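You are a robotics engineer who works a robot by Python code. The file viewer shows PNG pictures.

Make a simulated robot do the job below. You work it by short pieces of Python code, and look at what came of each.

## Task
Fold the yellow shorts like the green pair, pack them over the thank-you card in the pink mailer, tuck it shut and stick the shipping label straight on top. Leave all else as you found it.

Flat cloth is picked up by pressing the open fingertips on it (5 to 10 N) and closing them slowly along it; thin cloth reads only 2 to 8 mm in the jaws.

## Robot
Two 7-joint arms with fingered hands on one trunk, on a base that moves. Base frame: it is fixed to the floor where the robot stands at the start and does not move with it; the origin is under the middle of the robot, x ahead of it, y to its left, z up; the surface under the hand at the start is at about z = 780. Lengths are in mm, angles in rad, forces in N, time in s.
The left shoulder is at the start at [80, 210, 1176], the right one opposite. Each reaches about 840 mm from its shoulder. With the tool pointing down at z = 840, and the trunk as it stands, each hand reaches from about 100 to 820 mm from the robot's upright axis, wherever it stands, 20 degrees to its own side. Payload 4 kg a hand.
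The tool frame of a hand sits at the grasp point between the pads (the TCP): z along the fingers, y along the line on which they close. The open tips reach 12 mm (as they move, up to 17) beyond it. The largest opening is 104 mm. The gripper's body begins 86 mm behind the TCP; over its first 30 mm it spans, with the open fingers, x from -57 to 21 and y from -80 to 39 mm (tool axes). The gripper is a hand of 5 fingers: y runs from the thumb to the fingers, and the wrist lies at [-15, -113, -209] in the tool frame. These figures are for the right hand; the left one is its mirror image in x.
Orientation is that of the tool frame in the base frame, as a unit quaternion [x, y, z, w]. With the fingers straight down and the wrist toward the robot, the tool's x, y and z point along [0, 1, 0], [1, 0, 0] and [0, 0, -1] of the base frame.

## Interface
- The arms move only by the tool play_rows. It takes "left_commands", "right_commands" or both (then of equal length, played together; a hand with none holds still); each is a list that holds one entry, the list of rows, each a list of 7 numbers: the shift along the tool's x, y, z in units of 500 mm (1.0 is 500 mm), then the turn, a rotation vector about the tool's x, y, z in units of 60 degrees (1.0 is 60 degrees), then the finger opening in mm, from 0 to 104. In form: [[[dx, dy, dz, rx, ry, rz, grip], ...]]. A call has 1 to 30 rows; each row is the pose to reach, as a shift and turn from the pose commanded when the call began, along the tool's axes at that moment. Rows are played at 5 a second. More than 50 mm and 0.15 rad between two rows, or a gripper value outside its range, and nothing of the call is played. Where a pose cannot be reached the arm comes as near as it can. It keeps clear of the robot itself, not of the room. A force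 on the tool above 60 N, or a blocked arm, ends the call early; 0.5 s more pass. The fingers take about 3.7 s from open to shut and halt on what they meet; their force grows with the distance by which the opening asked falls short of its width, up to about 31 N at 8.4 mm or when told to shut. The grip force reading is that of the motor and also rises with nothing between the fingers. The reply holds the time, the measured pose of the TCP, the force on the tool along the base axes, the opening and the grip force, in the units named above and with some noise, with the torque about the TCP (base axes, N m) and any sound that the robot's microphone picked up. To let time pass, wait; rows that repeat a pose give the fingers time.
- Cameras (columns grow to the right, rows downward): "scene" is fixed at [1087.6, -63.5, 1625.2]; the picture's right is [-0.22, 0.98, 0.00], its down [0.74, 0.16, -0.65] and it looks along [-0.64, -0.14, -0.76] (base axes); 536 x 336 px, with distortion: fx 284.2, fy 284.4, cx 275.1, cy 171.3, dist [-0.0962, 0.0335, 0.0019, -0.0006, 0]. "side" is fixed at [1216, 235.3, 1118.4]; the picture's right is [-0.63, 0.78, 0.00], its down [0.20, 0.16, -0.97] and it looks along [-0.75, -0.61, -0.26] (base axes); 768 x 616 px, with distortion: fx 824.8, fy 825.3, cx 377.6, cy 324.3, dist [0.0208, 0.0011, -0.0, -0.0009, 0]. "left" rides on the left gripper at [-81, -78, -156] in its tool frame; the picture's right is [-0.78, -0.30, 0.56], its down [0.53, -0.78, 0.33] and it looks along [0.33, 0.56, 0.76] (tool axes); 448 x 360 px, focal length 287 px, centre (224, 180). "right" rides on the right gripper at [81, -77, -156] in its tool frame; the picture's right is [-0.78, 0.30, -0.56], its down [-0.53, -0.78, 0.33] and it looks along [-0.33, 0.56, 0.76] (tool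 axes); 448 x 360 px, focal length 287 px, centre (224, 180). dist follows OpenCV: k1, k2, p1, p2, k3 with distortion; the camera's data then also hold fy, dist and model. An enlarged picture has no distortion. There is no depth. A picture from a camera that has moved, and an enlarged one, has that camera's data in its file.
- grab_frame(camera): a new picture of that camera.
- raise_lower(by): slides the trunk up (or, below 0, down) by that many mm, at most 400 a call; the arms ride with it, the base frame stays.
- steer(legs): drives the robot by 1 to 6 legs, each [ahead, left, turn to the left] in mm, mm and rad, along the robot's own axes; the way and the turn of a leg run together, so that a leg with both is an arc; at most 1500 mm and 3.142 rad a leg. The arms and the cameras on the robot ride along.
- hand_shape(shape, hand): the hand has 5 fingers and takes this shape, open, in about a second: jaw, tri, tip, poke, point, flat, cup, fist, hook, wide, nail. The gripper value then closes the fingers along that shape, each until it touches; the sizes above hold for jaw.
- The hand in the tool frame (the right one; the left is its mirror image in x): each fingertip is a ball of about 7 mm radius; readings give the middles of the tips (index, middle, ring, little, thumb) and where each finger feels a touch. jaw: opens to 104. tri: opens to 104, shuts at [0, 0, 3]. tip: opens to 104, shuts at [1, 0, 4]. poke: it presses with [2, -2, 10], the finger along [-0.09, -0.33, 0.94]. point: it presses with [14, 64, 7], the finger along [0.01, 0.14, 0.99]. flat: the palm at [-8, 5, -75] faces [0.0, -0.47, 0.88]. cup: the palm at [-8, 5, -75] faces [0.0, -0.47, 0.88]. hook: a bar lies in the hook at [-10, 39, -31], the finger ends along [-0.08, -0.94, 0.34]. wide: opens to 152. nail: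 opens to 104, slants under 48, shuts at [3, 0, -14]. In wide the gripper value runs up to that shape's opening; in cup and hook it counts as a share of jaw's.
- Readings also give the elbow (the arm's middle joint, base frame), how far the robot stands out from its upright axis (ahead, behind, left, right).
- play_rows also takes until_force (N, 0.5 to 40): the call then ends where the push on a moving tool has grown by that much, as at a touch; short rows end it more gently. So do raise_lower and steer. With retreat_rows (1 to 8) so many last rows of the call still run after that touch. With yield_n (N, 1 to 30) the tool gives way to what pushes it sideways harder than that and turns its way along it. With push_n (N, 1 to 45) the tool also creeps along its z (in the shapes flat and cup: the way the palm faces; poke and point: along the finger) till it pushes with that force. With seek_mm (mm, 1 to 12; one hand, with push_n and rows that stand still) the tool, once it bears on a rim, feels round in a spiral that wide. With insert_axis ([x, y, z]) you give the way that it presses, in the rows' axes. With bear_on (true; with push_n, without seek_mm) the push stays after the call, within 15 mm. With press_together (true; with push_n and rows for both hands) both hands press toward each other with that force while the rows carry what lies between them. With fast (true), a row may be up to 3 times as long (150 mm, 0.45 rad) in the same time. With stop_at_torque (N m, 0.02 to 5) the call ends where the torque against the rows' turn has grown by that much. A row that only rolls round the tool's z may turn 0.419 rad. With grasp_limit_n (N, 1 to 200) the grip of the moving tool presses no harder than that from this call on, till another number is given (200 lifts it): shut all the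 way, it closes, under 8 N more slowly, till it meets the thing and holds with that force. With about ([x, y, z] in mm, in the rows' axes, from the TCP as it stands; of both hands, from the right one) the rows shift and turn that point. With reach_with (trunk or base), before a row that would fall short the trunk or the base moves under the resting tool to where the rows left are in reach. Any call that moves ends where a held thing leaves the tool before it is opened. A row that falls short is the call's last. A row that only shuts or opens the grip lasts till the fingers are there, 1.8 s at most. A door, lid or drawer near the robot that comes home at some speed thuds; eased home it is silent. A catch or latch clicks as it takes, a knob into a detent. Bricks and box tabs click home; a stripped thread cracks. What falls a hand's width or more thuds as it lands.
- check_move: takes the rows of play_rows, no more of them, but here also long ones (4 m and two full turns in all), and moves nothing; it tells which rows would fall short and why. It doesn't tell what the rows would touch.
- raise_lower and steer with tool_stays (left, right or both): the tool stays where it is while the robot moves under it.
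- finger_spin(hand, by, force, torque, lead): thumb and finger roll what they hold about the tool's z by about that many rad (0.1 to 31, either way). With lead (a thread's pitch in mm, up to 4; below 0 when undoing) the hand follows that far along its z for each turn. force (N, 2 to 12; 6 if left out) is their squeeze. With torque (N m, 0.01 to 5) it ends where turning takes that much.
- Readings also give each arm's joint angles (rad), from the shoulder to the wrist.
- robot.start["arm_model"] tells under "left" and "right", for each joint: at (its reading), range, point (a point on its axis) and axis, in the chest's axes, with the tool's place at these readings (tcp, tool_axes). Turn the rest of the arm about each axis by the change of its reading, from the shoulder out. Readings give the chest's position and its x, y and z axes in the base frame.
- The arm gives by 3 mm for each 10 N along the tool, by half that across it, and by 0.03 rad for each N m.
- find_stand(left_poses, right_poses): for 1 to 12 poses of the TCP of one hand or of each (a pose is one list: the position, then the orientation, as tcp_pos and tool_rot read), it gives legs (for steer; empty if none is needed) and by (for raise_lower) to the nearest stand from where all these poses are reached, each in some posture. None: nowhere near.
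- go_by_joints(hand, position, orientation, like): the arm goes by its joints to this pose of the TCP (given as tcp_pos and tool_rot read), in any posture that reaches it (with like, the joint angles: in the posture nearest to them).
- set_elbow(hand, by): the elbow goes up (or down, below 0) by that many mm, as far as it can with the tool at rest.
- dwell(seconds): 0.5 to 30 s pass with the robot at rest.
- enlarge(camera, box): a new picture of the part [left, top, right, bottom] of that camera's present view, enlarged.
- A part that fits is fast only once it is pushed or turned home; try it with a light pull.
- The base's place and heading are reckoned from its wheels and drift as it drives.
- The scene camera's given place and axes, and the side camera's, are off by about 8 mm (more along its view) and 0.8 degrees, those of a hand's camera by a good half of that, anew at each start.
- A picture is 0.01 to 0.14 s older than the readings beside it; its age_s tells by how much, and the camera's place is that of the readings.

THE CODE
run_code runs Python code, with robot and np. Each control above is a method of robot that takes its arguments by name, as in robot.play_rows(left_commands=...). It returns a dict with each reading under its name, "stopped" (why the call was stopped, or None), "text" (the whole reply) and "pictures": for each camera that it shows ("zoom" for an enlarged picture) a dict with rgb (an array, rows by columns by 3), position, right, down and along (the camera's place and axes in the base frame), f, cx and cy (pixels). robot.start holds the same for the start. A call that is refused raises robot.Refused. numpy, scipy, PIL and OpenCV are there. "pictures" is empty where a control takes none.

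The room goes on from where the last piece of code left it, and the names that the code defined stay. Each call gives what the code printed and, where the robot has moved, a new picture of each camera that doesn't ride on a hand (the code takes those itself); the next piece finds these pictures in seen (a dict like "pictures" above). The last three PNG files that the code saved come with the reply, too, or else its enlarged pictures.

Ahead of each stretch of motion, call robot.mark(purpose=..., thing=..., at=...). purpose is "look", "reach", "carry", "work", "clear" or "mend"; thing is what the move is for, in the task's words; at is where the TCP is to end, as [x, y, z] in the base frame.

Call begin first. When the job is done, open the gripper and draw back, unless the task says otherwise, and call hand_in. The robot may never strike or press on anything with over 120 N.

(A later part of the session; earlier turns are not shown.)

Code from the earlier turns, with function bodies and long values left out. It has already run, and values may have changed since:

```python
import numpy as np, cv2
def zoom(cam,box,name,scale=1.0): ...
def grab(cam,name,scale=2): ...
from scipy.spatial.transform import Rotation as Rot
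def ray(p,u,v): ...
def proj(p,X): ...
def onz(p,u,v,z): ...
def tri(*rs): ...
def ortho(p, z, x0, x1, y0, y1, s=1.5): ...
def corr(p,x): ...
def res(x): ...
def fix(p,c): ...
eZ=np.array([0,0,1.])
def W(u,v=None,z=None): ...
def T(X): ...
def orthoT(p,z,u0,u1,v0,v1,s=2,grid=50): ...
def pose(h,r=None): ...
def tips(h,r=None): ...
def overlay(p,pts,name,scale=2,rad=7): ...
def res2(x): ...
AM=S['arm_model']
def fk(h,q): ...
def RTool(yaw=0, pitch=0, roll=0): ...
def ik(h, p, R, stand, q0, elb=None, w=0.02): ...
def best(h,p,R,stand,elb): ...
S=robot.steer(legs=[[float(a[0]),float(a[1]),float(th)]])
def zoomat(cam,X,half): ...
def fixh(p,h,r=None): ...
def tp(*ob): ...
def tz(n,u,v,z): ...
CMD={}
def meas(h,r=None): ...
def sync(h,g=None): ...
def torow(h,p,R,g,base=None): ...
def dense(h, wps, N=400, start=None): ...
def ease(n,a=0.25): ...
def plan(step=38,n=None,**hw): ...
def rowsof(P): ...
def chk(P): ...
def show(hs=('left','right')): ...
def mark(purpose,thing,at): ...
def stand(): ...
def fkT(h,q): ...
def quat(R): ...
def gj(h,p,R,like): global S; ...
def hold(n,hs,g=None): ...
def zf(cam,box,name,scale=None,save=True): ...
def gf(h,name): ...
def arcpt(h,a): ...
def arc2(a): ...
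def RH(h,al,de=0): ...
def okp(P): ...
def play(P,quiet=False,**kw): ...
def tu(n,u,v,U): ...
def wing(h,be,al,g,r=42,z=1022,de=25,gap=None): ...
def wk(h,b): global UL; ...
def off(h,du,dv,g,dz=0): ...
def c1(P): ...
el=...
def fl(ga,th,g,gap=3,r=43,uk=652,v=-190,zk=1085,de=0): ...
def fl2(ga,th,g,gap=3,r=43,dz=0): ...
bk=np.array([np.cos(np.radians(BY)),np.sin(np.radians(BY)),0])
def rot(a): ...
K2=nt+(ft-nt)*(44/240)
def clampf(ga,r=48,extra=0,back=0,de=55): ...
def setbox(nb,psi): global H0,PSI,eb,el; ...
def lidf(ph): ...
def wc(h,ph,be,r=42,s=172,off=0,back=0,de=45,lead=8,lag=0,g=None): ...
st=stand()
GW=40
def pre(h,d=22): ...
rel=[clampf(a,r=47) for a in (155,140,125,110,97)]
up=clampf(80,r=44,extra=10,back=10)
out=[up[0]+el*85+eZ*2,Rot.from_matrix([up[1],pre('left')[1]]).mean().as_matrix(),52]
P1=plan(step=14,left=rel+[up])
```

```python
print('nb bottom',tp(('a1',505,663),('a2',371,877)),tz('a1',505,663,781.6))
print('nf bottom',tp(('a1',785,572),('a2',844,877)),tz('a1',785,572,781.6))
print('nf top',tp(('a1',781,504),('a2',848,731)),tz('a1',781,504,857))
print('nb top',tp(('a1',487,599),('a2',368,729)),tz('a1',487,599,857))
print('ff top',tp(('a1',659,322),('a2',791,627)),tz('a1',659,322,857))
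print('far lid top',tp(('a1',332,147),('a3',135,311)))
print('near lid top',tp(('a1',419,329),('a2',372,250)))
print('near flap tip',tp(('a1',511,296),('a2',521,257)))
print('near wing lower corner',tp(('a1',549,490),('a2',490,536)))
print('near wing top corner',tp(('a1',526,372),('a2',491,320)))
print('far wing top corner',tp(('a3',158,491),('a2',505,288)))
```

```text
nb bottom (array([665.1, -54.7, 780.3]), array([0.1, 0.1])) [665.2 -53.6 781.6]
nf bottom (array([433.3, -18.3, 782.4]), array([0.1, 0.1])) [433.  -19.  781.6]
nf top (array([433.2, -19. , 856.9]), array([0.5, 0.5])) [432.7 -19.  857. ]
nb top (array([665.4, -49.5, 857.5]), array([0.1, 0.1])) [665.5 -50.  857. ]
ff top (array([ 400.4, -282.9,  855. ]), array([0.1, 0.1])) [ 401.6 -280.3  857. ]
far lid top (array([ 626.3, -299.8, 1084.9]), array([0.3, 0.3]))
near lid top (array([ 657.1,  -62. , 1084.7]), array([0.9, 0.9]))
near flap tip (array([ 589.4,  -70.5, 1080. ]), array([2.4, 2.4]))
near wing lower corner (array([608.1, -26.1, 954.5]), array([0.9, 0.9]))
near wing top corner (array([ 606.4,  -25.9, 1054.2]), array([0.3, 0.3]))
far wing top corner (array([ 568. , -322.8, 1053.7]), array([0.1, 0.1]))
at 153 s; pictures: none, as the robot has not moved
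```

```python
setbox((665.0,-50.5),-7.6);print(H0)
PH0=89.3
def wq(h,ph,be,g=None,**k):
    kk=dict(r=38,s=183,de=40,lead=9);kk.update(k);return wc(h,ph,be,g=g,**kk)
def pre(h,d=20):
    sg=1 if h=='left' else -1
    p,R,g=wq(h,PH0,61,g=46,r=41);return [p+sg*d*el,R,g]
cur=CMD['left']
out=[cur[0]+el*75+eb*6-eZ*3,Rot.from_matrix([cur[1],pre('left')[1]]).mean().as_matrix(),52]
mid=[pre('left')[0]+el*12+eZ*35,pre('left')[1],48]
PA=plan(step=30,left=[out,mid,pre('left')],right=[pre('right')])
print(c1(PA))
# thumb clearance on the way
for p,R,g in PA['left']:
    t=p+R@[0,-(7+g/2),3]-H0;f=p+R@[-6,7+g/2,4]-H0
    print('thumb b,l,z',np.round([t@eb,t@el,t[2]]),'index',np.round([f@eb,f@el,f[2]]))
mark('reach','mailer side wings',pre('left')[0])
r=play(PA)
PB=plan(step=9,**{h:[wq(h,PH0,61,g=46,r=41),wq(h,PH0,78,g=45,r=39),wq(h,PH0,93,g=43),wq(h,PH0,108)] for h in('left','right')})
print(c1(PB),PB['left'][-1][2])
mark('work','mailer side wings',PB['left'][-1][0])
r=play(PB)
for h in('left','right'): print(h,S[h+'_touch'],S[h+'_fingertips'])
zf('scene',[145,45,275,170],'a1')
zf('side',[250,40,520,380],'a2')
gf('right','a3')
```

```text
[ 645.82 -182.88  857.  ]
7 every row is in reach
thumb b,l,z [-38.  89. 253.] index [ 23.  84. 256.]
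thumb b,l,z [-37. 118. 253.] index [ 28. 112. 256.]
thumb b,l,z [-36. 145. 251.] index [ 30. 136. 254.]
thumb b,l,z [-36. 167. 242.] index [ 28. 155. 246.]
thumb b,l,z [-35. 181. 219.] index [ 26. 167. 223.]
thumb b,l,z [-34. 176. 196.] index [ 25. 162. 200.]
thumb b,l,z [-34. 169. 183.] index [ 25. 155. 187.]
t 155.1 stopped: None
left [ 664.3  -19.2 1041.3] err [ 0.4 -1.8 -0.6] 0.005 F [-0.9  3.8 -3.5] grip 45.6 0.0 elb [ 421.  389. 1047.] q [ 0.3   1.16 -1.04  1.34  1.31 -0.94  0.77]
right [ 620.8 -346.8 1041.3] err [ 0.9  0.4 -0.6] 0.007 F [-1.  -1.9 -1. ] grip 46.2 0.1 elb [ 299. -357. 1020.] q [ 1.05  1.09 -0.38  0.98  1.44 -1.73 -0.06]
  | left joints allow a turn about the tool's z of: [1.571, -1.92]
  | right joints allow a turn about the tool's z of: [1.92, -0.873]
8 every row is in reach 35.09438599829593
t 157.1 stopped: None
left [ 645.5  -65.8 1041.3] err [ 0.5 -0.3 -0.4] 0.007 F [-1.2  6.2 -4.9] grip 35.4 0.0 elb [ 431.  363. 1049.] q [ 0.2   1.16 -1.06  1.36  1.19 -0.91  0.92]
right [ 614.2 -296.7 1041.3] err [ 0.  -0.8 -0.4] 0.007 F [ 1.3 -5.   1.1] grip 28.9 3.7 elb [ 293. -337.  991.] q [ 1.03  0.97 -0.38  1.22  1.41 -1.71  0.08]
  | left_touch: [-, -, -, -, [-1.6, -25.3, 7.4]]
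  | right_touch: [[6.1, 11.3, 4.7], -, -, -, [2.4, -14.1, 9.2]]
  | left joints allow a turn about the tool's z of: [1.745, -1.92]
  | right joints allow a turn about the tool's z of: [2.094, -1.047]
left [None, None, None, None, [-1.6, -25.3, 7.4]] [[-6.0, 25.8, 3.6], [11.3, 23.7, 4.0], [28.0, 24.6, -0.1], [42.8, 26.8, -13.4], [2.7, -28.8, 2.6]]
right [[6.1, 11.3, 4.7], None, None, None, [2.4, -14.1, 9.2]] [[6.2, 16.7, 3.5], [-11.2, 19.8, 3.0], [-27.8, 18.1, -0.1], [-42.7, 20.1, -12.6], [-0.5, -11.5, 0.3]]
at 158 s; pictures: scene, side, a1.png, a2.png, a3.png
```

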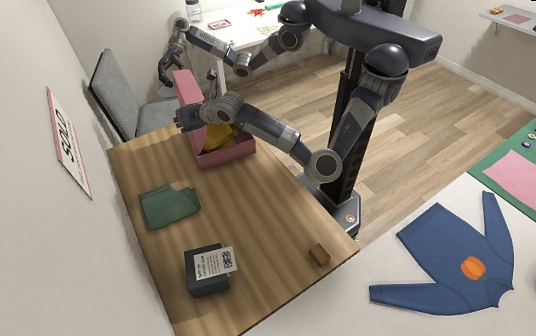

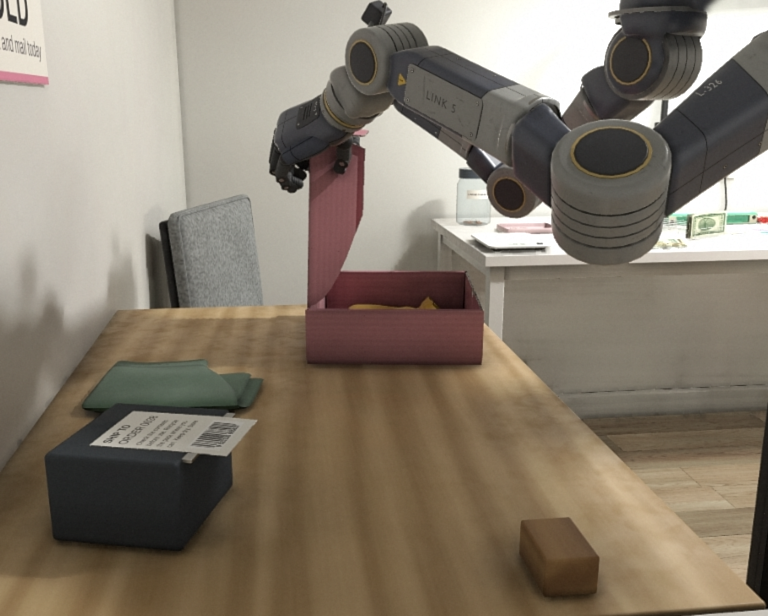

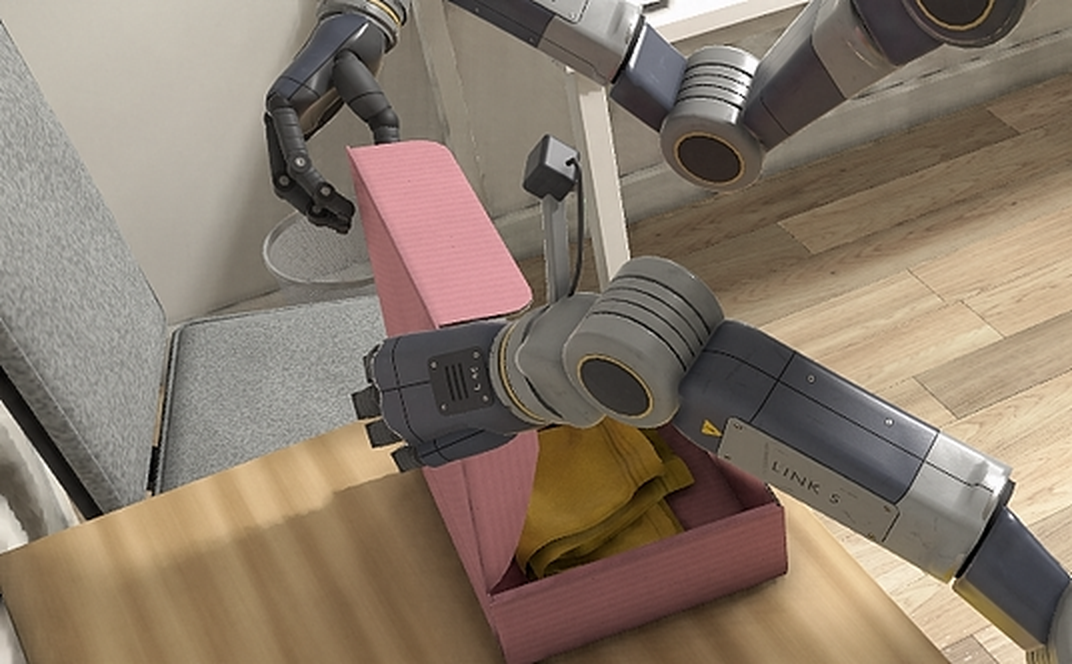

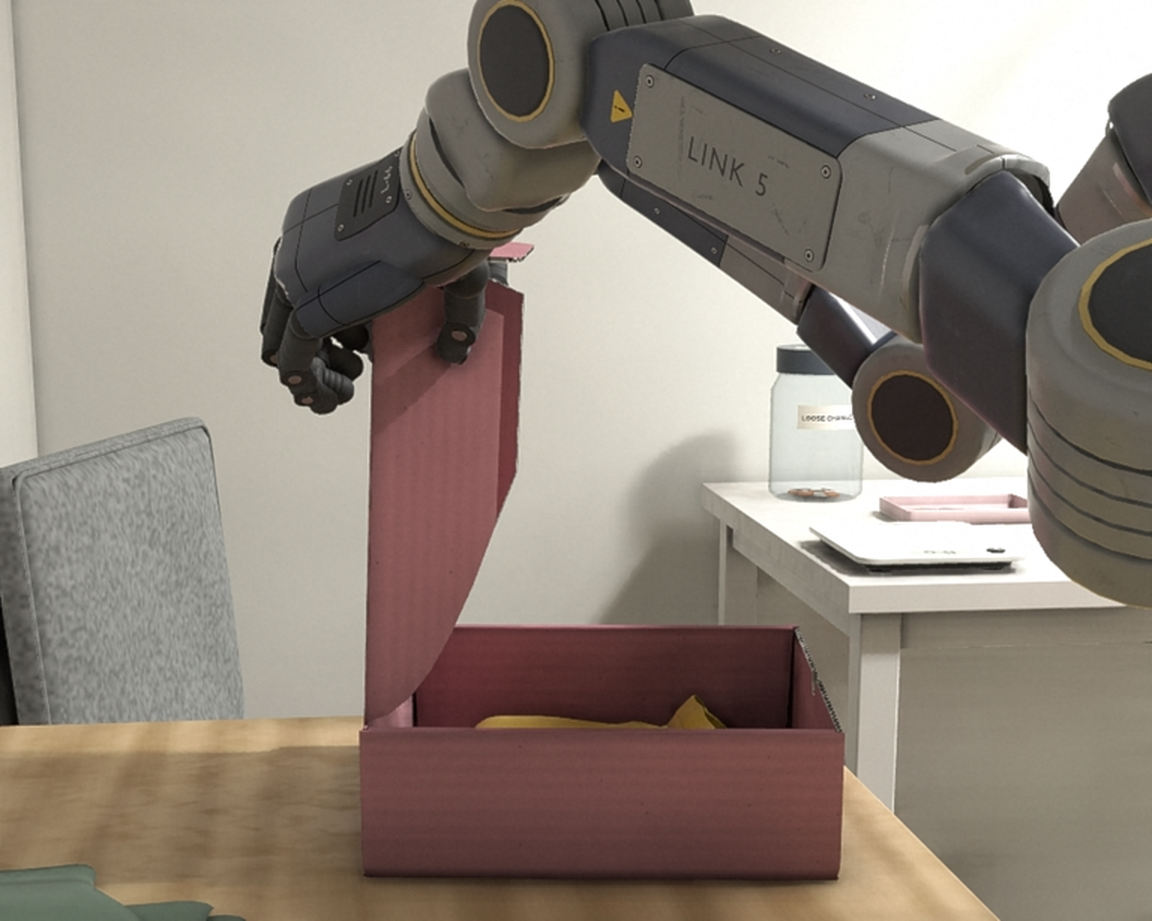

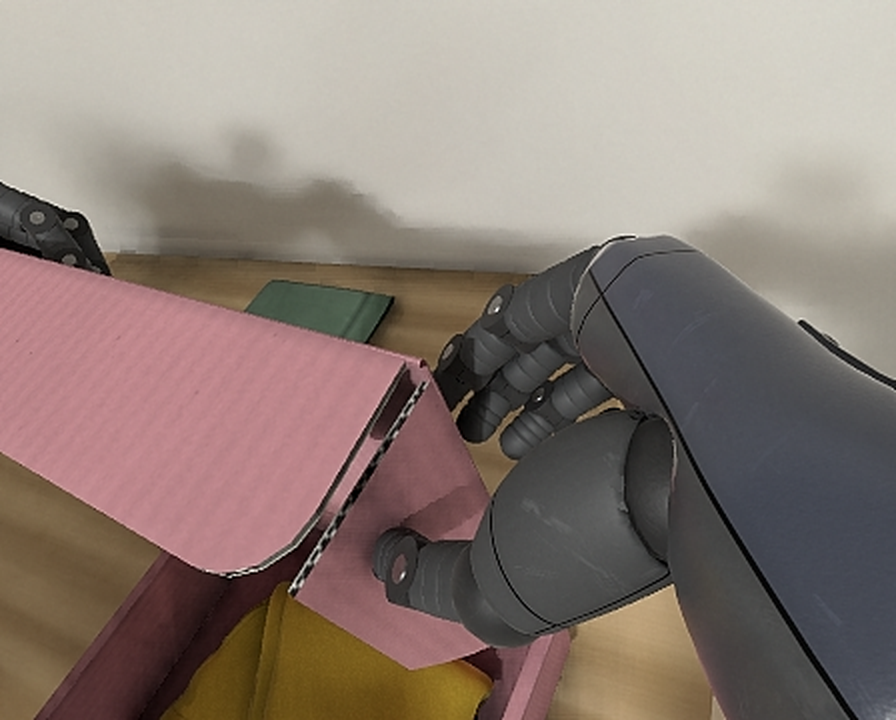

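```python
def bl(X): X=np.array(X)-H0;return np.round([X@eb,X@el,X[2]],1)
for nm,ob in dict(nb=[('a1',505,664),('a2',364,877)],nf=[('a1',787,573),('a2',839,878)],nft=[('a1',783,505),('a2',843,733)],farlid=[('a1',347,146),('a3',422,362)],farwing=[('a3',291,594),('a2',523,293)],farlow=[('a3',413,670),('a2',517,473)],nearlow=[('a1',537,437),('a2',498,515)]).items():
    X,e=tp(*ob);print(nm,X,e,bl(X))
print('ff',tz('a1',659,322,857))
for h in('left','right'):
    p,R=meas(h)
    print(h,[bl(p+R@np.array(t)) for t in S[h+'_fingertips']])
    print('  touch',[None if t is None else bl(p+R@np.array(t)) for t in S[h+'_touch']])
gf('left','a4')
```

```text
nb [667.2 -52.3 781.6] [1.6 1.6] [  3.9 132.3 -75.4]
nf [434.9 -15.3 783.5] [1.7 1.7] [-231.2  138.2  -73.5]
nft [434.5 -16.7 857.1] [2.3 2.3] [-231.4  136.8    0.1]
farlid [ 618.4 -299.9 1084. ] [2.4 2.4] [ -11.7 -119.6  227. ]
farwing [ 562.6 -275.1 1053.2] [0.2 0.2] [ -70.3 -102.4  196.2]
farlow [ 566.3 -277.6  951. ] [0.1 0.1] [ -66.3 -104.4   94. ]
nearlow [595.9 -77.4 957.5] [2.4 2.4] [-63.4  97.9 100.5]
ff [ 401.6 -280.3  857. ]
left [array([  8.5, 105.3, 186.7]), array([  8.3, 116.4, 173.3]), array([ 11.5, 130. , 163.2]), array([ 16.8, 149.1, 160.5]), array([-44.3, 120.4, 180.4])]
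  touch [None, None, None, None, array([-41.9, 113.5, 180.6])]
right [array([  -0.9, -107.8,  187. ]), array([   4.1, -118.7,  174. ]), array([   4.6, -131.8,  163.2]), array([   9.6, -150.4,  159.7]), array([ -27.6, -118.9,  183.6])]
  touch [array([  -6.3, -107.8,  186.1]), None, None, None, array([ -31.5, -110.7,  180.1])]
at 158 s; pictures: a4.png
```

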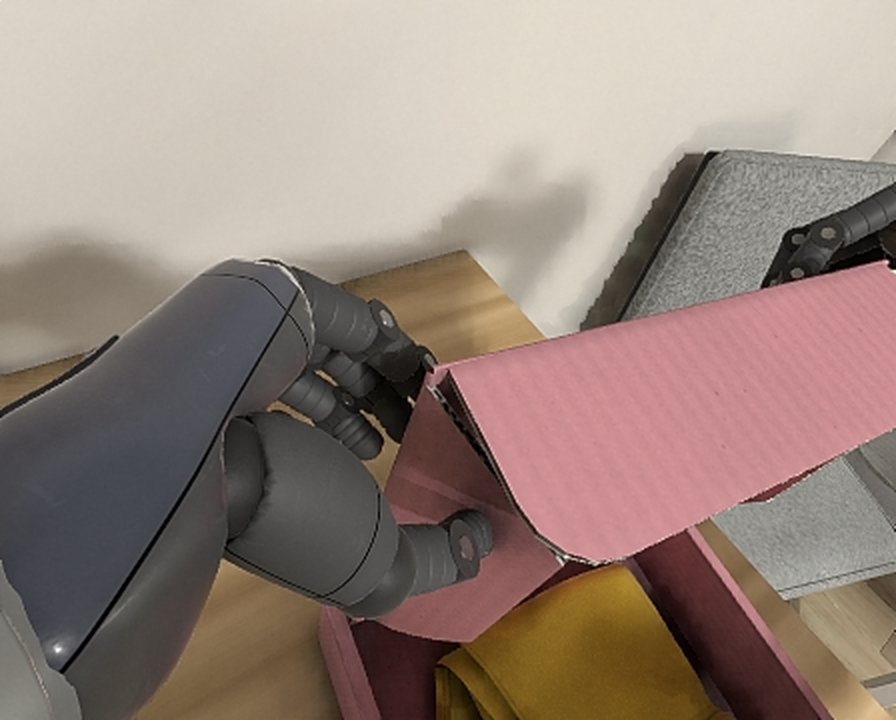

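```python
Ha,psa=H0.copy(),PSI;Hb,psb=np.array([656.,-186,857]),-2.0
def seth(H,psi):
    global H0,eb,el,PSI
    PSI=psi;a=np.radians(psi);eb=np.array([np.cos(a),np.sin(a),0]);el=np.array([-np.sin(a),np.cos(a),0]);H0=np.array(H,float)
ws={'left':[],'right':[]}
g0=CMD['left'][2]
for f in np.linspace(0,1,15)[1:]:
    k=np.clip((f-0.25)/0.75,0,1);seth(Ha+k*(Hb-Ha),psa+k*(psb-psa))
    for h in ws: ws[h].append(wq(h,PH0+f*(24-PH0),108,g=g0,de=40+12*f,lag=8*f))
PC=plan(step=17,**ws)
print(c1(PC),okp(PC))
mark('work','mailer lid',PC['left'][-1][0])
if okp(PC):
    r=play(PC)
    for h in('left','right'): print(h,S[h+'_touch'],S[h+'_fingertips'])
    zf('scene',[145,65,275,175],'a1')
    zf('side',[270,170,520,380],'a2')
    gf('right','a3')
```

```text
26 rows; every row is in reach
left fingertips at the last pose, as now bent (base frame): [[306.0, -402.0, 937.0], [322.0, -400.0, 933.0], [339.0, -395.0, 932.0], [354.0, -383.0, 937.0], [299.0, -377.0, 896.0]]
right fingertips at the last pose, as now bent (base frame): [[157.0, -547.0, 938.0], [154.0, -563.0, 933.0], [148.0, -580.0, 932.0], [136.0, -595.0, 937.0], [130.0, -539.0, 893.0]]
26 every row is in reach True
26 rows; every row is in reach
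left fingertips at the last pose, as now bent (base frame): [[306.0, -402.0, 937.0], [322.0, -400.0, 933.0], [339.0, -395.0, 932.0], [354.0, -383.0, 937.0], [299.0, -377.0, 896.0]]
right fingertips at the last pose, as now bent (base frame): [[157.0, -547.0, 938.0], [154.0, -563.0, 933.0], [148.0, -580.0, 932.0], [136.0, -595.0, 937.0], [130.0, -539.0, 893.0]]
t 158.9 stopped: stopped in row 1 (right hand): the held thing left the tool; the commanded pose is now the measured one
left [ 643.2  -66.6 1041.1] err [155.   -2.4 123. ] 1.064 F [-0.4  5.6 -5.5] grip 35.4 0.1 elb [ 430.  364. 1047.] q [ 0.2   1.16 -1.06  1.37  1.18 -0.91  0.92]
right [ 612.6 -296.3 1041.2] err [132.5  -0.6 123.1] 1.042 F [ 1.3 -3.7  0.2] grip 32.9 0.1 elb [ 291. -337.  990.] q [ 1.03  0.96 -0.38  1.23  1.41 -1.72  0.08]
  | left_touch: [-, -, -, -, [-5.1, -22.0, 7.8]]
  | right_touch: [-, -, -, -, [3.9, -24.6, 10.3]]
  | left joints allow a turn about the tool's z of: [1.745, -1.92]
  | right joints allow a turn about the tool's z of: [2.094, -1.047]
  | stopped in row 1 (right hand): the held thing left the tool; the commanded pose is now the measured one
left [None, None, None, None, [-5.1, -22.0, 7.8]] [[-6.0, 24.8, 3.9], [11.3, 23.7, 4.0], [28.0, 24.6, -0.1], [42.8, 26.8, -13.4], [-0.5, -23.8, 3.6]]
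right [None, None, None, None, [3.9, -24.6, 10.3]] [[5.9, 24.7, 4.2], [-10.9, 23.5, 4.4], [-27.6, 24.9, -0.3], [-42.9, 26.7, -12.4], [1.0, -25.9, 2.2]]
at 159 s; pictures: scene, side, a1.png, a2.png, a3.png
```

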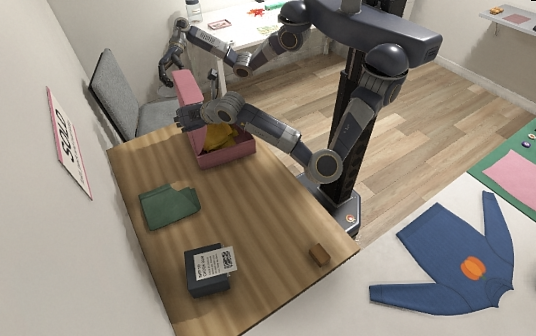

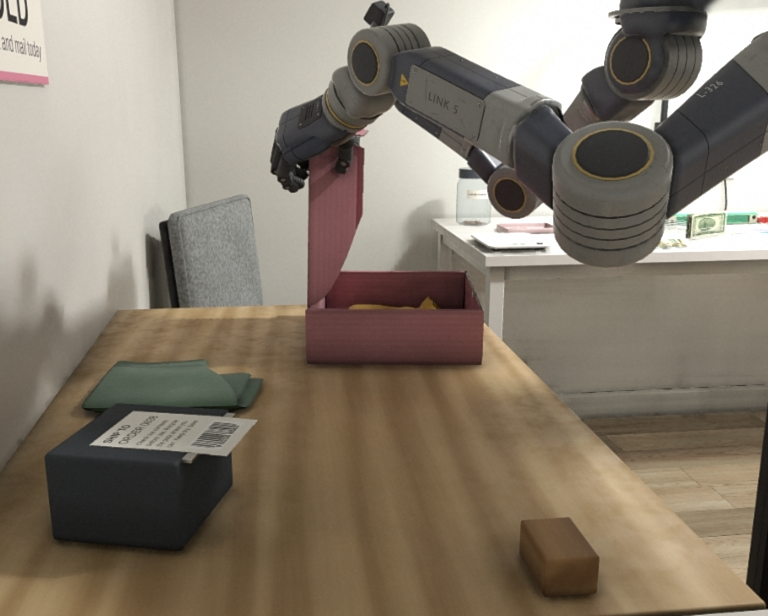

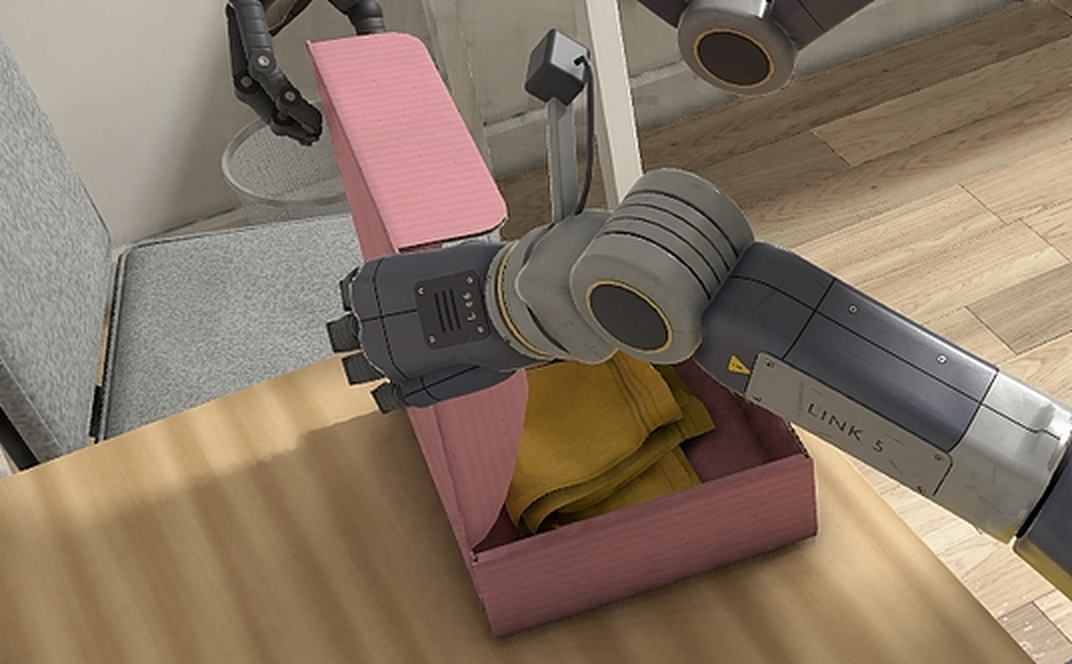

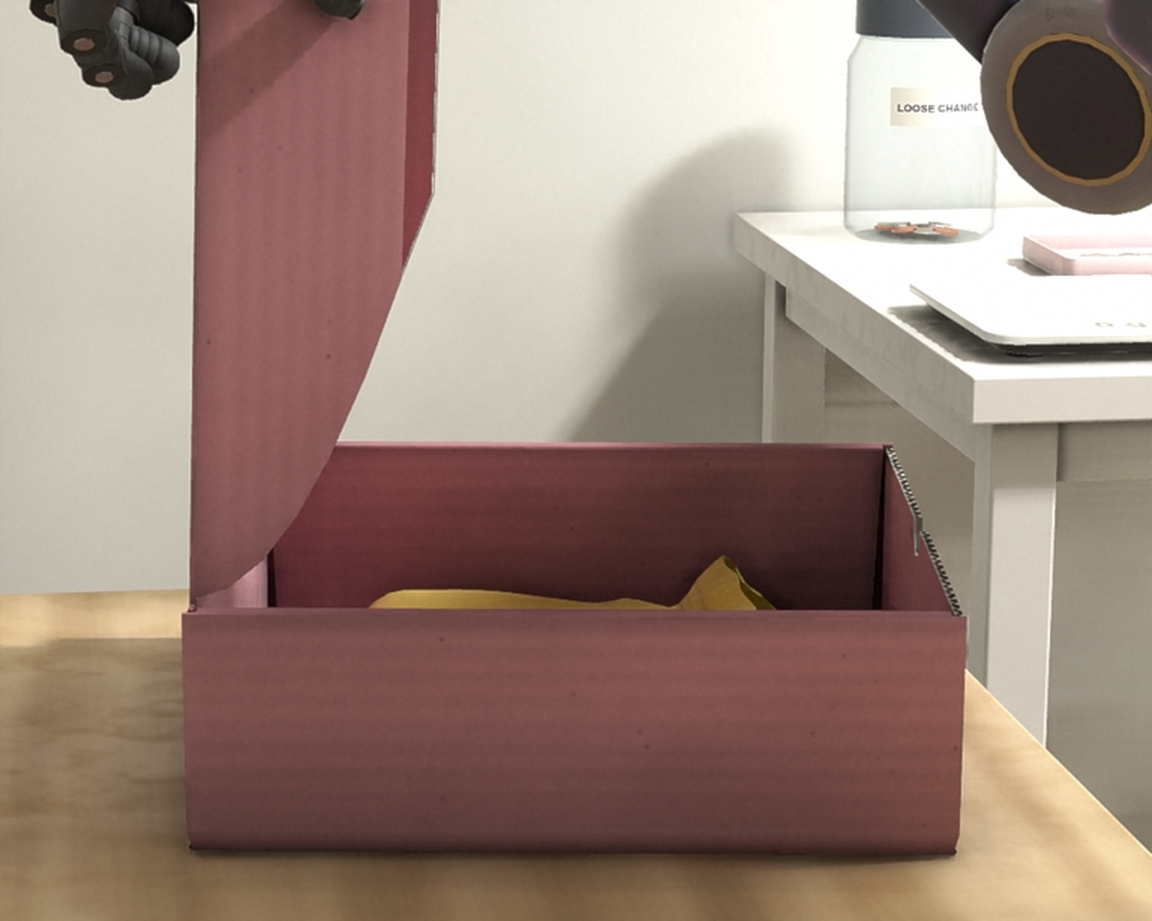

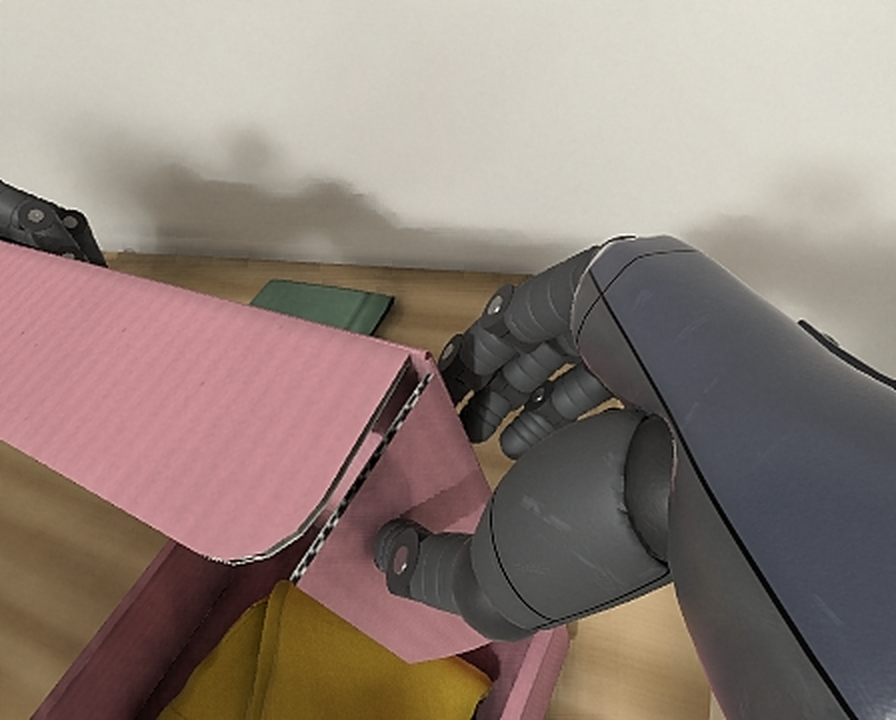

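```python
ws={'left':[],'right':[]}
for f in np.linspace(0,1,15)[1:]:
    k=np.clip((f-0.25)/0.75,0,1);seth(Ha+k*(Hb-Ha),psa+k*(psb-psa))
    for h in ws: ws[h].append(wq(h,PH0+f*(24-PH0),108,g=39,r=40,de=40+12*f,lag=8*f))
print(CMD['left'][2],CMD['right'][2])
for h in ws: CMD[h][2]=39
PC=plan(step=20,**ws)
print(c1(PC))
mark('work','mailer lid',PC['left'][-1][0])
if 'every row' in c1(PC):
    r=play(PC)
    for h in('left','right'): print(h,S[h+'_touch'],S[h+'_fingertips'])
    zf('scene',[145,65,275,175],'a1')
    zf('side',[270,170,520,380],'a2')
    gf('right','a3')
```

```text
35.09438599829593 35.09438599829593
23 every row is in reach
t 164.1 stopped: None
left [487.7 -64.7 920.6] err [-0.7  0.5  2.6] 0.004 F [-3.3  6.4 -1.1] grip 38.6 0.0 elb [186. 369. 887.] q [ 1.17  0.23 -2.27  1.79 -1.51 -0.46  1.87]
right [ 480.4 -295.1  918.4] err [ 0.  -0.3  0.4] 0.005 F [-1.  -1.7  0.4] grip 37.5 0.1 elb [ 182. -171.  878.] q [ 1.34  0.2  -0.14  1.47  1.72 -1.76 -1.23]
  | left_touch: [[-5.3, 21.5, 5.3], [11.6, 19.9, 4.9], -, -, [-4.9, -25.1, 5.2]]
  | right_touch: [-, -, -, -, [4.1, -28.4, 10.2]]
  | left joints allow a turn about the tool's z of: [2.269, -4.014]
  | right joints allow a turn about the tool's z of: [2.443, -1.92]
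left [[-5.3, 21.5, 5.3], [11.6, 19.9, 4.9], None, None, [-4.9, -25.1, 5.2]] [[-5.1, 26.2, 3.8], [10.3, 25.7, 3.7], [28.6, 27.2, 0.4], [43.3, 28.7, -13.1], [0.1, -27.1, 3.1]]
right [None, None, None, None, [4.1, -28.4, 10.2]] [[6.1, 26.9, 4.0], [-11.5, 26.7, 3.8], [-27.9, 26.3, -0.1], [-42.7, 29.0, -11.8], [-0.3, -27.2, 3.2]]
at 164 s; pictures: scene, side, a1.png, a2.png, a3.png
```

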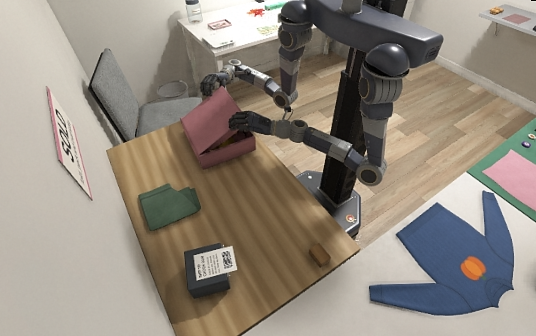

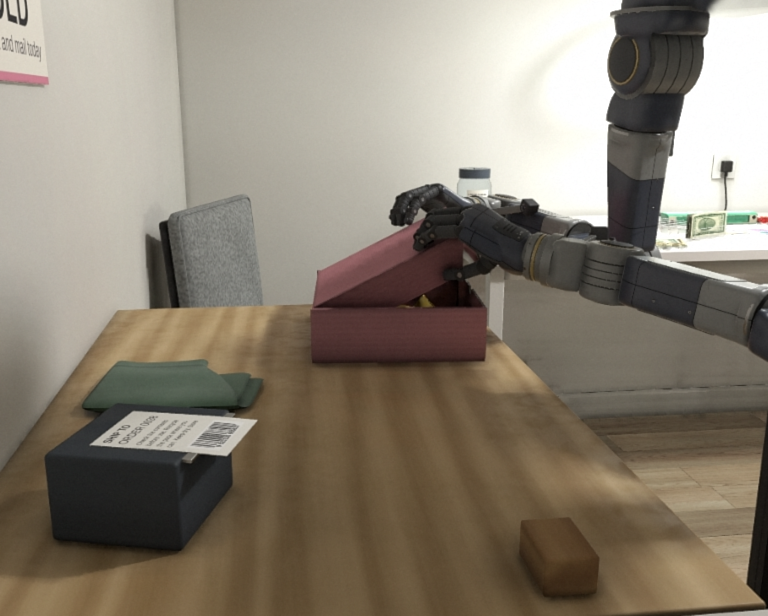

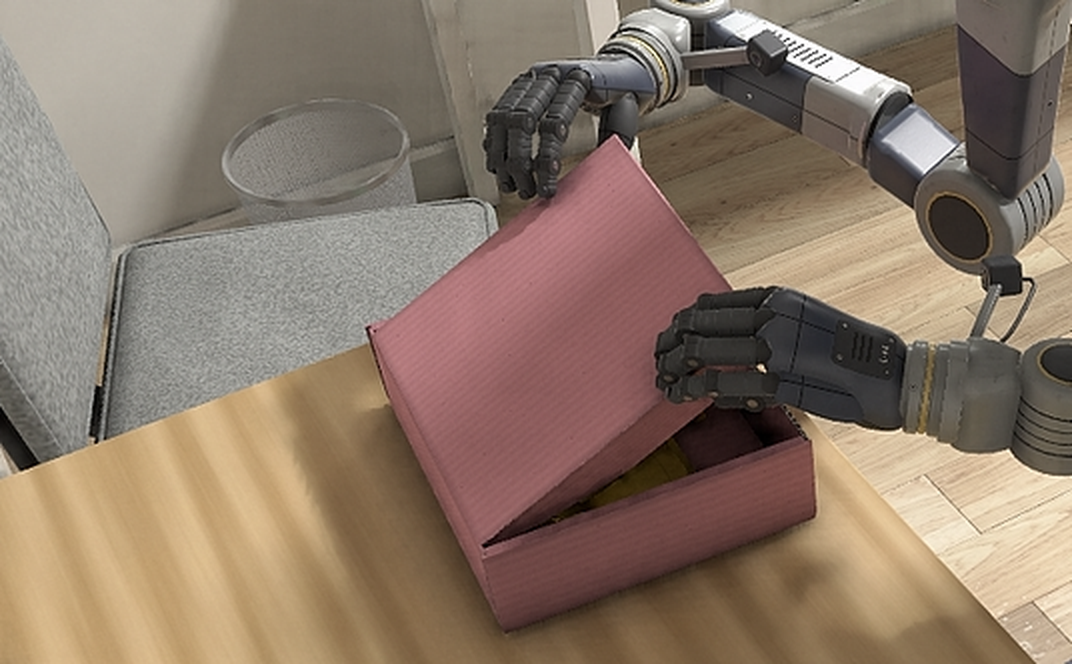

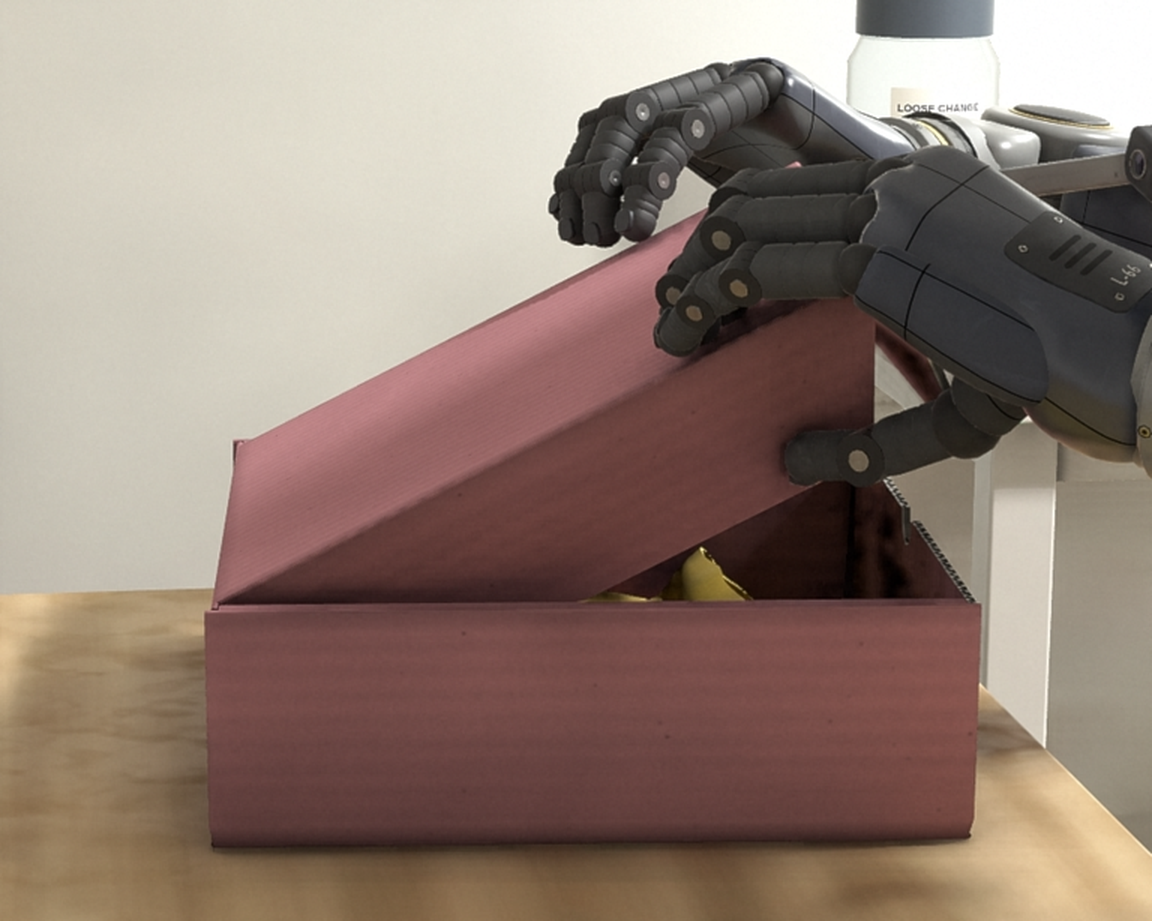

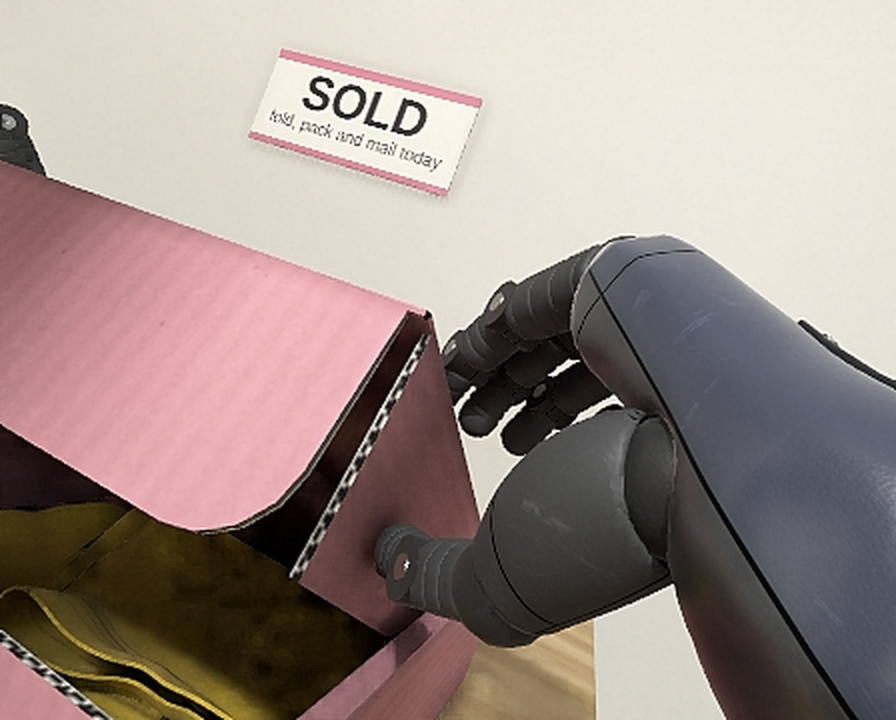

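```python
for nm,ob in dict(nb=[('a1',505,631),('a2',212,847)],nf=[('a1',816,516),('a2',970,836)],nft=[('a1',812,440),('a2',979,605)],nbt=[('a1',483,556),('a2',205,613)],fbt=[('a1',367,328),('a2',235,441)],farlid=[('a1',617,135),('a3',429,315),('a2',797,163)]).items():
    X,e=tp(*ob);print(nm,X,e,bl(X))
for h in('left','right'):
    p,R=meas(h)
    print(h,[bl(p+R@np.array(t)) for t in S[h+'_fingertips']])
    print('  touch',[None if t is None else bl(p+R@np.array(t)) for t in S[h+'_touch']])
gf('left','a4')
```

```text
nb [661.3 -53.5 781.6] [0.5 0.5] [  0.7 132.6 -75.4]
nf [428.4 -31.1 782.7] [0.1 0.1] [-232.9  146.9  -74.3]
nft [428.1 -30.5 856.6] [0.4 0.4] [-233.2  147.5   -0.4]
nbt [661.8 -52.9 856. ] [0.7 0.7] [  1.2 133.2  -1. ]
fbt [ 638.4 -313.5  856.7] [0.1 0.1] [ -13.1 -128.    -0.3]
farlid [ 432.1 -289.9  958.9] [1.2 0.6 0.8] [-220.1 -111.7  101.9]
left [array([-159.4,  105. ,   84.8]), array([-150.7,  117.1,   81. ]), array([-141.1,  133.1,   79.9]), array([-140. ,  152.5,   84.6]), array([-184.6,  117.8,   39.3])]
  touch [array([-161.1,  104.7,   80.2]), array([-152.2,  118.3,   75.3]), None, None, array([-185.2,  112.3,   41. ])]
right [array([-158.7, -103.7,   83.2]), array([-148.5, -117.5,   79.3]), array([-141.5, -132.7,   77.2]), array([-138.5, -150.9,   82.1]), array([-183.8, -117.8,   37. ])]
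  touch [None, None, None, None, array([-182.7, -110.3,   33.5])]
at 164 s; pictures: a4.png
```

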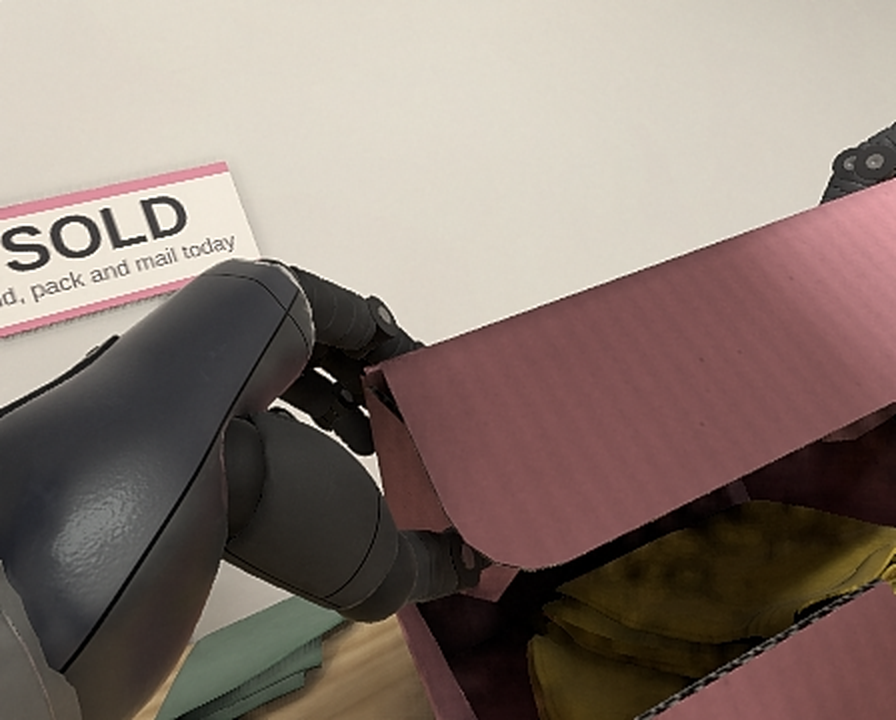

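```python
seth((647.8,-184.5,857.5),-5.3)
def Rl(ph): 
    es,en=lidf(ph);return np.stack([-es,el,en],1)
def LP(ph,s,l,w): 
    es,en=lidf(ph);return H0+s*es+l*el-w*en
def lc(X,ph):
    es,en=lidf(ph);d=np.array(X)-H0;return np.round([d@es,d@el,-d@en],1)
def tips(h,pose):
    p,R,g=pose;sg=1 if h=='left' else -1;y=7+g/2
    return [p+R@np.array(t) for t in([-6*sg,y,4],[11*sg,y,4],[28*sg,y,0],[43*sg,y+2,-13],[0,-y,3])]
def byth(h,X,R,g): return [X-R@[0,-(7+g/2),3],R,float(g)]
def byix(h,X,R,g): 
    sg=1 if h=='left' else -1;return [X-R@[-6*sg,7+g/2,4],R,float(g)]
def flapth(ph,ga,r,l,off=0):
    a=np.radians(ga);return LP(ph,228+r*np.cos(a)+(8.5+off)*np.sin(a),l,r*np.sin(a)-(8.5+off)*np.cos(a))
for h in('left','right'): print(h,[lc(t,26) for t in tips(h,CMD[h])],(Rl(26).T@CMD[h][1]).round(2))
RR=lambda ph,ya=62,pi=32: Rl(ph)@RTool(ya,pi)
RLf=lambda ph,ya=-35,pi=48: Rl(ph)@RTool(ya,pi)
cl,cr=CMD['left'],CMD['right']
def mixR(A,B,f): return A@Rot.from_rotvec(f*Rot.from_matrix(A.T@B).as_rotvec()).as_matrix()
r1=byix('right',LP(25,185,-96,-9.5),mixR(cr[1],RR(25),0.62),52)
r2=byix('right',LP(23,190,-92,-9.5),RR(23),58)
l1=byth('left',LP(25,200,138,37),mixR(cl[1],RLf(25),0.25),46)
l2=byth('left',LP(24,243,135,34),mixR(cl[1],RLf(24),0.6),52)
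l3=byth('left',LP(23,250,105,34),mixR(cl[1],RLf(23),0.9),56)
l4=byth('left',flapth(23,93.5,35,66,off=9),RLf(23),56)
for nm,h,q,ph in [('r1','right',r1,25),('r2','right',r2,23),('l1','left',l1,25),('l2','left',l2,24),('l3','left',l3,23),('l4','left',l4,23)]:
    print(nm,[lc(t,ph) for t in tips(h,q)],'wrist',(q[0]+q[1]@[15 if h=='left' else -15,-113,-209]).round())
lw=[l1,l2,l3,l4,byth('left',flapth(21,108,37,66),RLf(21),49),byth('left',flapth(13,108,37,66),RLf(13),49),byix('left',LP(0,200,45,-9),RLf(0,-35,15),60)]
rw=[r1,r2,r2,r2,byix('right',LP(21,190,-92,-9.5),RR(21),58),byix('right',LP(13,190,-92,-9.5),RR(13),58),byix('right',LP(0,190,-92,-9.5),RR(0,62,25),58)]
print(c1({'left':lw,'right':rw}))
for h,w in(('left',lw),('right',rw)):
    q=np.array(S[h+'_joint angles'])
    for p,R,g in w:
        q,e,pts=ik(h,p,R,stand(),q);print(h,round(e),q.round(2),'elb',pts[3].round(),'wr',pts[5].round())
```

```text
left [array([176.4,  93.6,  -5.2]), array([166.5, 107.4,  -5.8]), array([159.8, 123.5,  -7.1]), array([161.3, 142.8, -11.8]), array([179.6, 105.7,  46.7])] [[ 0.58  0.11  0.8 ]
 [ 0.81 -0.13 -0.57]
 [ 0.04  0.99 -0.16]]
right [array([ 165.7, -113.4,  -10.4]), array([ 154.4, -126. ,  -11.7]), array([ 146.1, -141.2,  -13.8]), array([ 145.5, -160.3,  -19.5]), array([ 167.4, -128.3,   40.7])] [[-0.66  0.09  0.74]
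 [ 0.74  0.19  0.64]
 [-0.08  0.98 -0.19]]
r1 [array([185. , -96. ,  -9.5]), array([ 171.1, -105.8,  -10.5]), array([ 159.1, -118. ,  -14.1]), array([ 152.3, -133.2,  -24.9]), array([ 203. , -136.9,   39.4])] wrist [ 349. -475. 1027.]
r2 [array([190. , -92. ,  -9.5]), array([ 175. , -100. ,   -9.5]), array([ 161. , -109.8,  -12.9]), array([ 150.2, -121.5,  -25. ]), array([ 213.6, -149.2,   27.8])] wrist [ 402. -476. 1071.]
l1 [array([188.2, 120.7, -19.6]), array([178.3, 134.5, -19.9]), array([171.5, 150.5, -21.5]), array([172.3, 169.5, -27.8]), array([200., 138.,  37.])] wrist [314. 131. 971.]
l2 [array([219.4, 110.4, -22.8]), array([209.5, 124.3, -23. ]), array([202.5, 140.2, -25. ]), array([202.3, 158.3, -33.3]), array([243., 135.,  34.])] wrist [ 295.  126. 1028.]
l3 [array([216.8,  74.3, -19.8]), array([207. ,  88.2, -19.8]), array([199.8, 103.9, -22.3]), array([198.4, 121.3, -32.1]), array([250., 105.,  34.])] wrist [ 303.   89. 1056.]
l4 [array([207.8,  33.8, -15.3]), array([198. ,  47.7, -15.3]), array([190.7,  63.3, -18. ]), array([188.9,  80.4, -28.2]), array([243.3,  66. ,  36. ])] wrist [ 312.   46. 1060.]
7 every row is in reach
left 0 [ 1.    0.43 -2.15  1.98 -0.92 -0.59  1.48] elb [227. 412. 908.] wr [314. 131. 971.]
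left 0 [ 0.74  0.5  -1.97  2.14 -0.49 -0.88  1.17] elb [265. 404. 916.] wr [ 294.  126. 1028.]
left 0 [ 1.12 -0.13 -2.05  2.08 -0.24 -0.93  0.33] elb [139. 267. 878.] wr [ 303.   89. 1056.]
left 0 [ 1.23 -0.35 -2.12  1.95 -0.3  -0.95  0.21] elb [122. 207. 890.] wr [ 312.   46. 1060.]
left 0 [ 1.22 -0.29 -2.11  1.9  -0.28 -0.85  0.23] elb [127. 222. 886.] wr [ 319.   47. 1038.]
left 0 [ 1.09 -0.07 -2.14  1.84 -0.53 -0.65  0.59] elb [148. 285. 876.] wr [297.  49. 988.]
left 0 [ 1.27 -0.32 -2.2   1.83 -0.39 -1.11  0.11] elb [129. 212. 888.] wr [ 314.   25. 1034.]
right 0 [ 1.42  0.48 -0.43  1.49  1.58 -1.96 -0.99] elb [ 185. -255.  903.] wr [ 348. -475. 1027.]
right 0 [ 1.49  0.73 -0.77  1.43  1.66 -1.96 -0.93] elb [ 178. -322.  944.] wr [ 402. -476. 1071.]
right 0 [ 1.49  0.73 -0.77  1.43  1.66 -1.96 -0.93] elb [ 178. -322.  944.] wr [ 402. -476. 1071.]
right 0 [ 1.49  0.73 -0.77  1.43  1.66 -1.96 -0.93] elb [ 178. -322.  944.] wr [ 402. -476. 1071.]
right 0 [ 1.51  0.7  -0.77  1.44  1.65 -1.95 -0.98] elb [ 173. -315.  938.] wr [ 394. -476. 1063.]
right 0 [ 1.59  0.59 -0.77  1.46  1.6  -1.94 -1.17] elb [ 159. -287.  920.] wr [ 368. -473. 1030.]
right 0 [ 1.69  0.47 -0.81  1.51  1.48 -1.91 -1.45] elb [ 147. -252.  902.] wr [ 344. -459.  997.]
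at 164 s; pictures: scene, side
```

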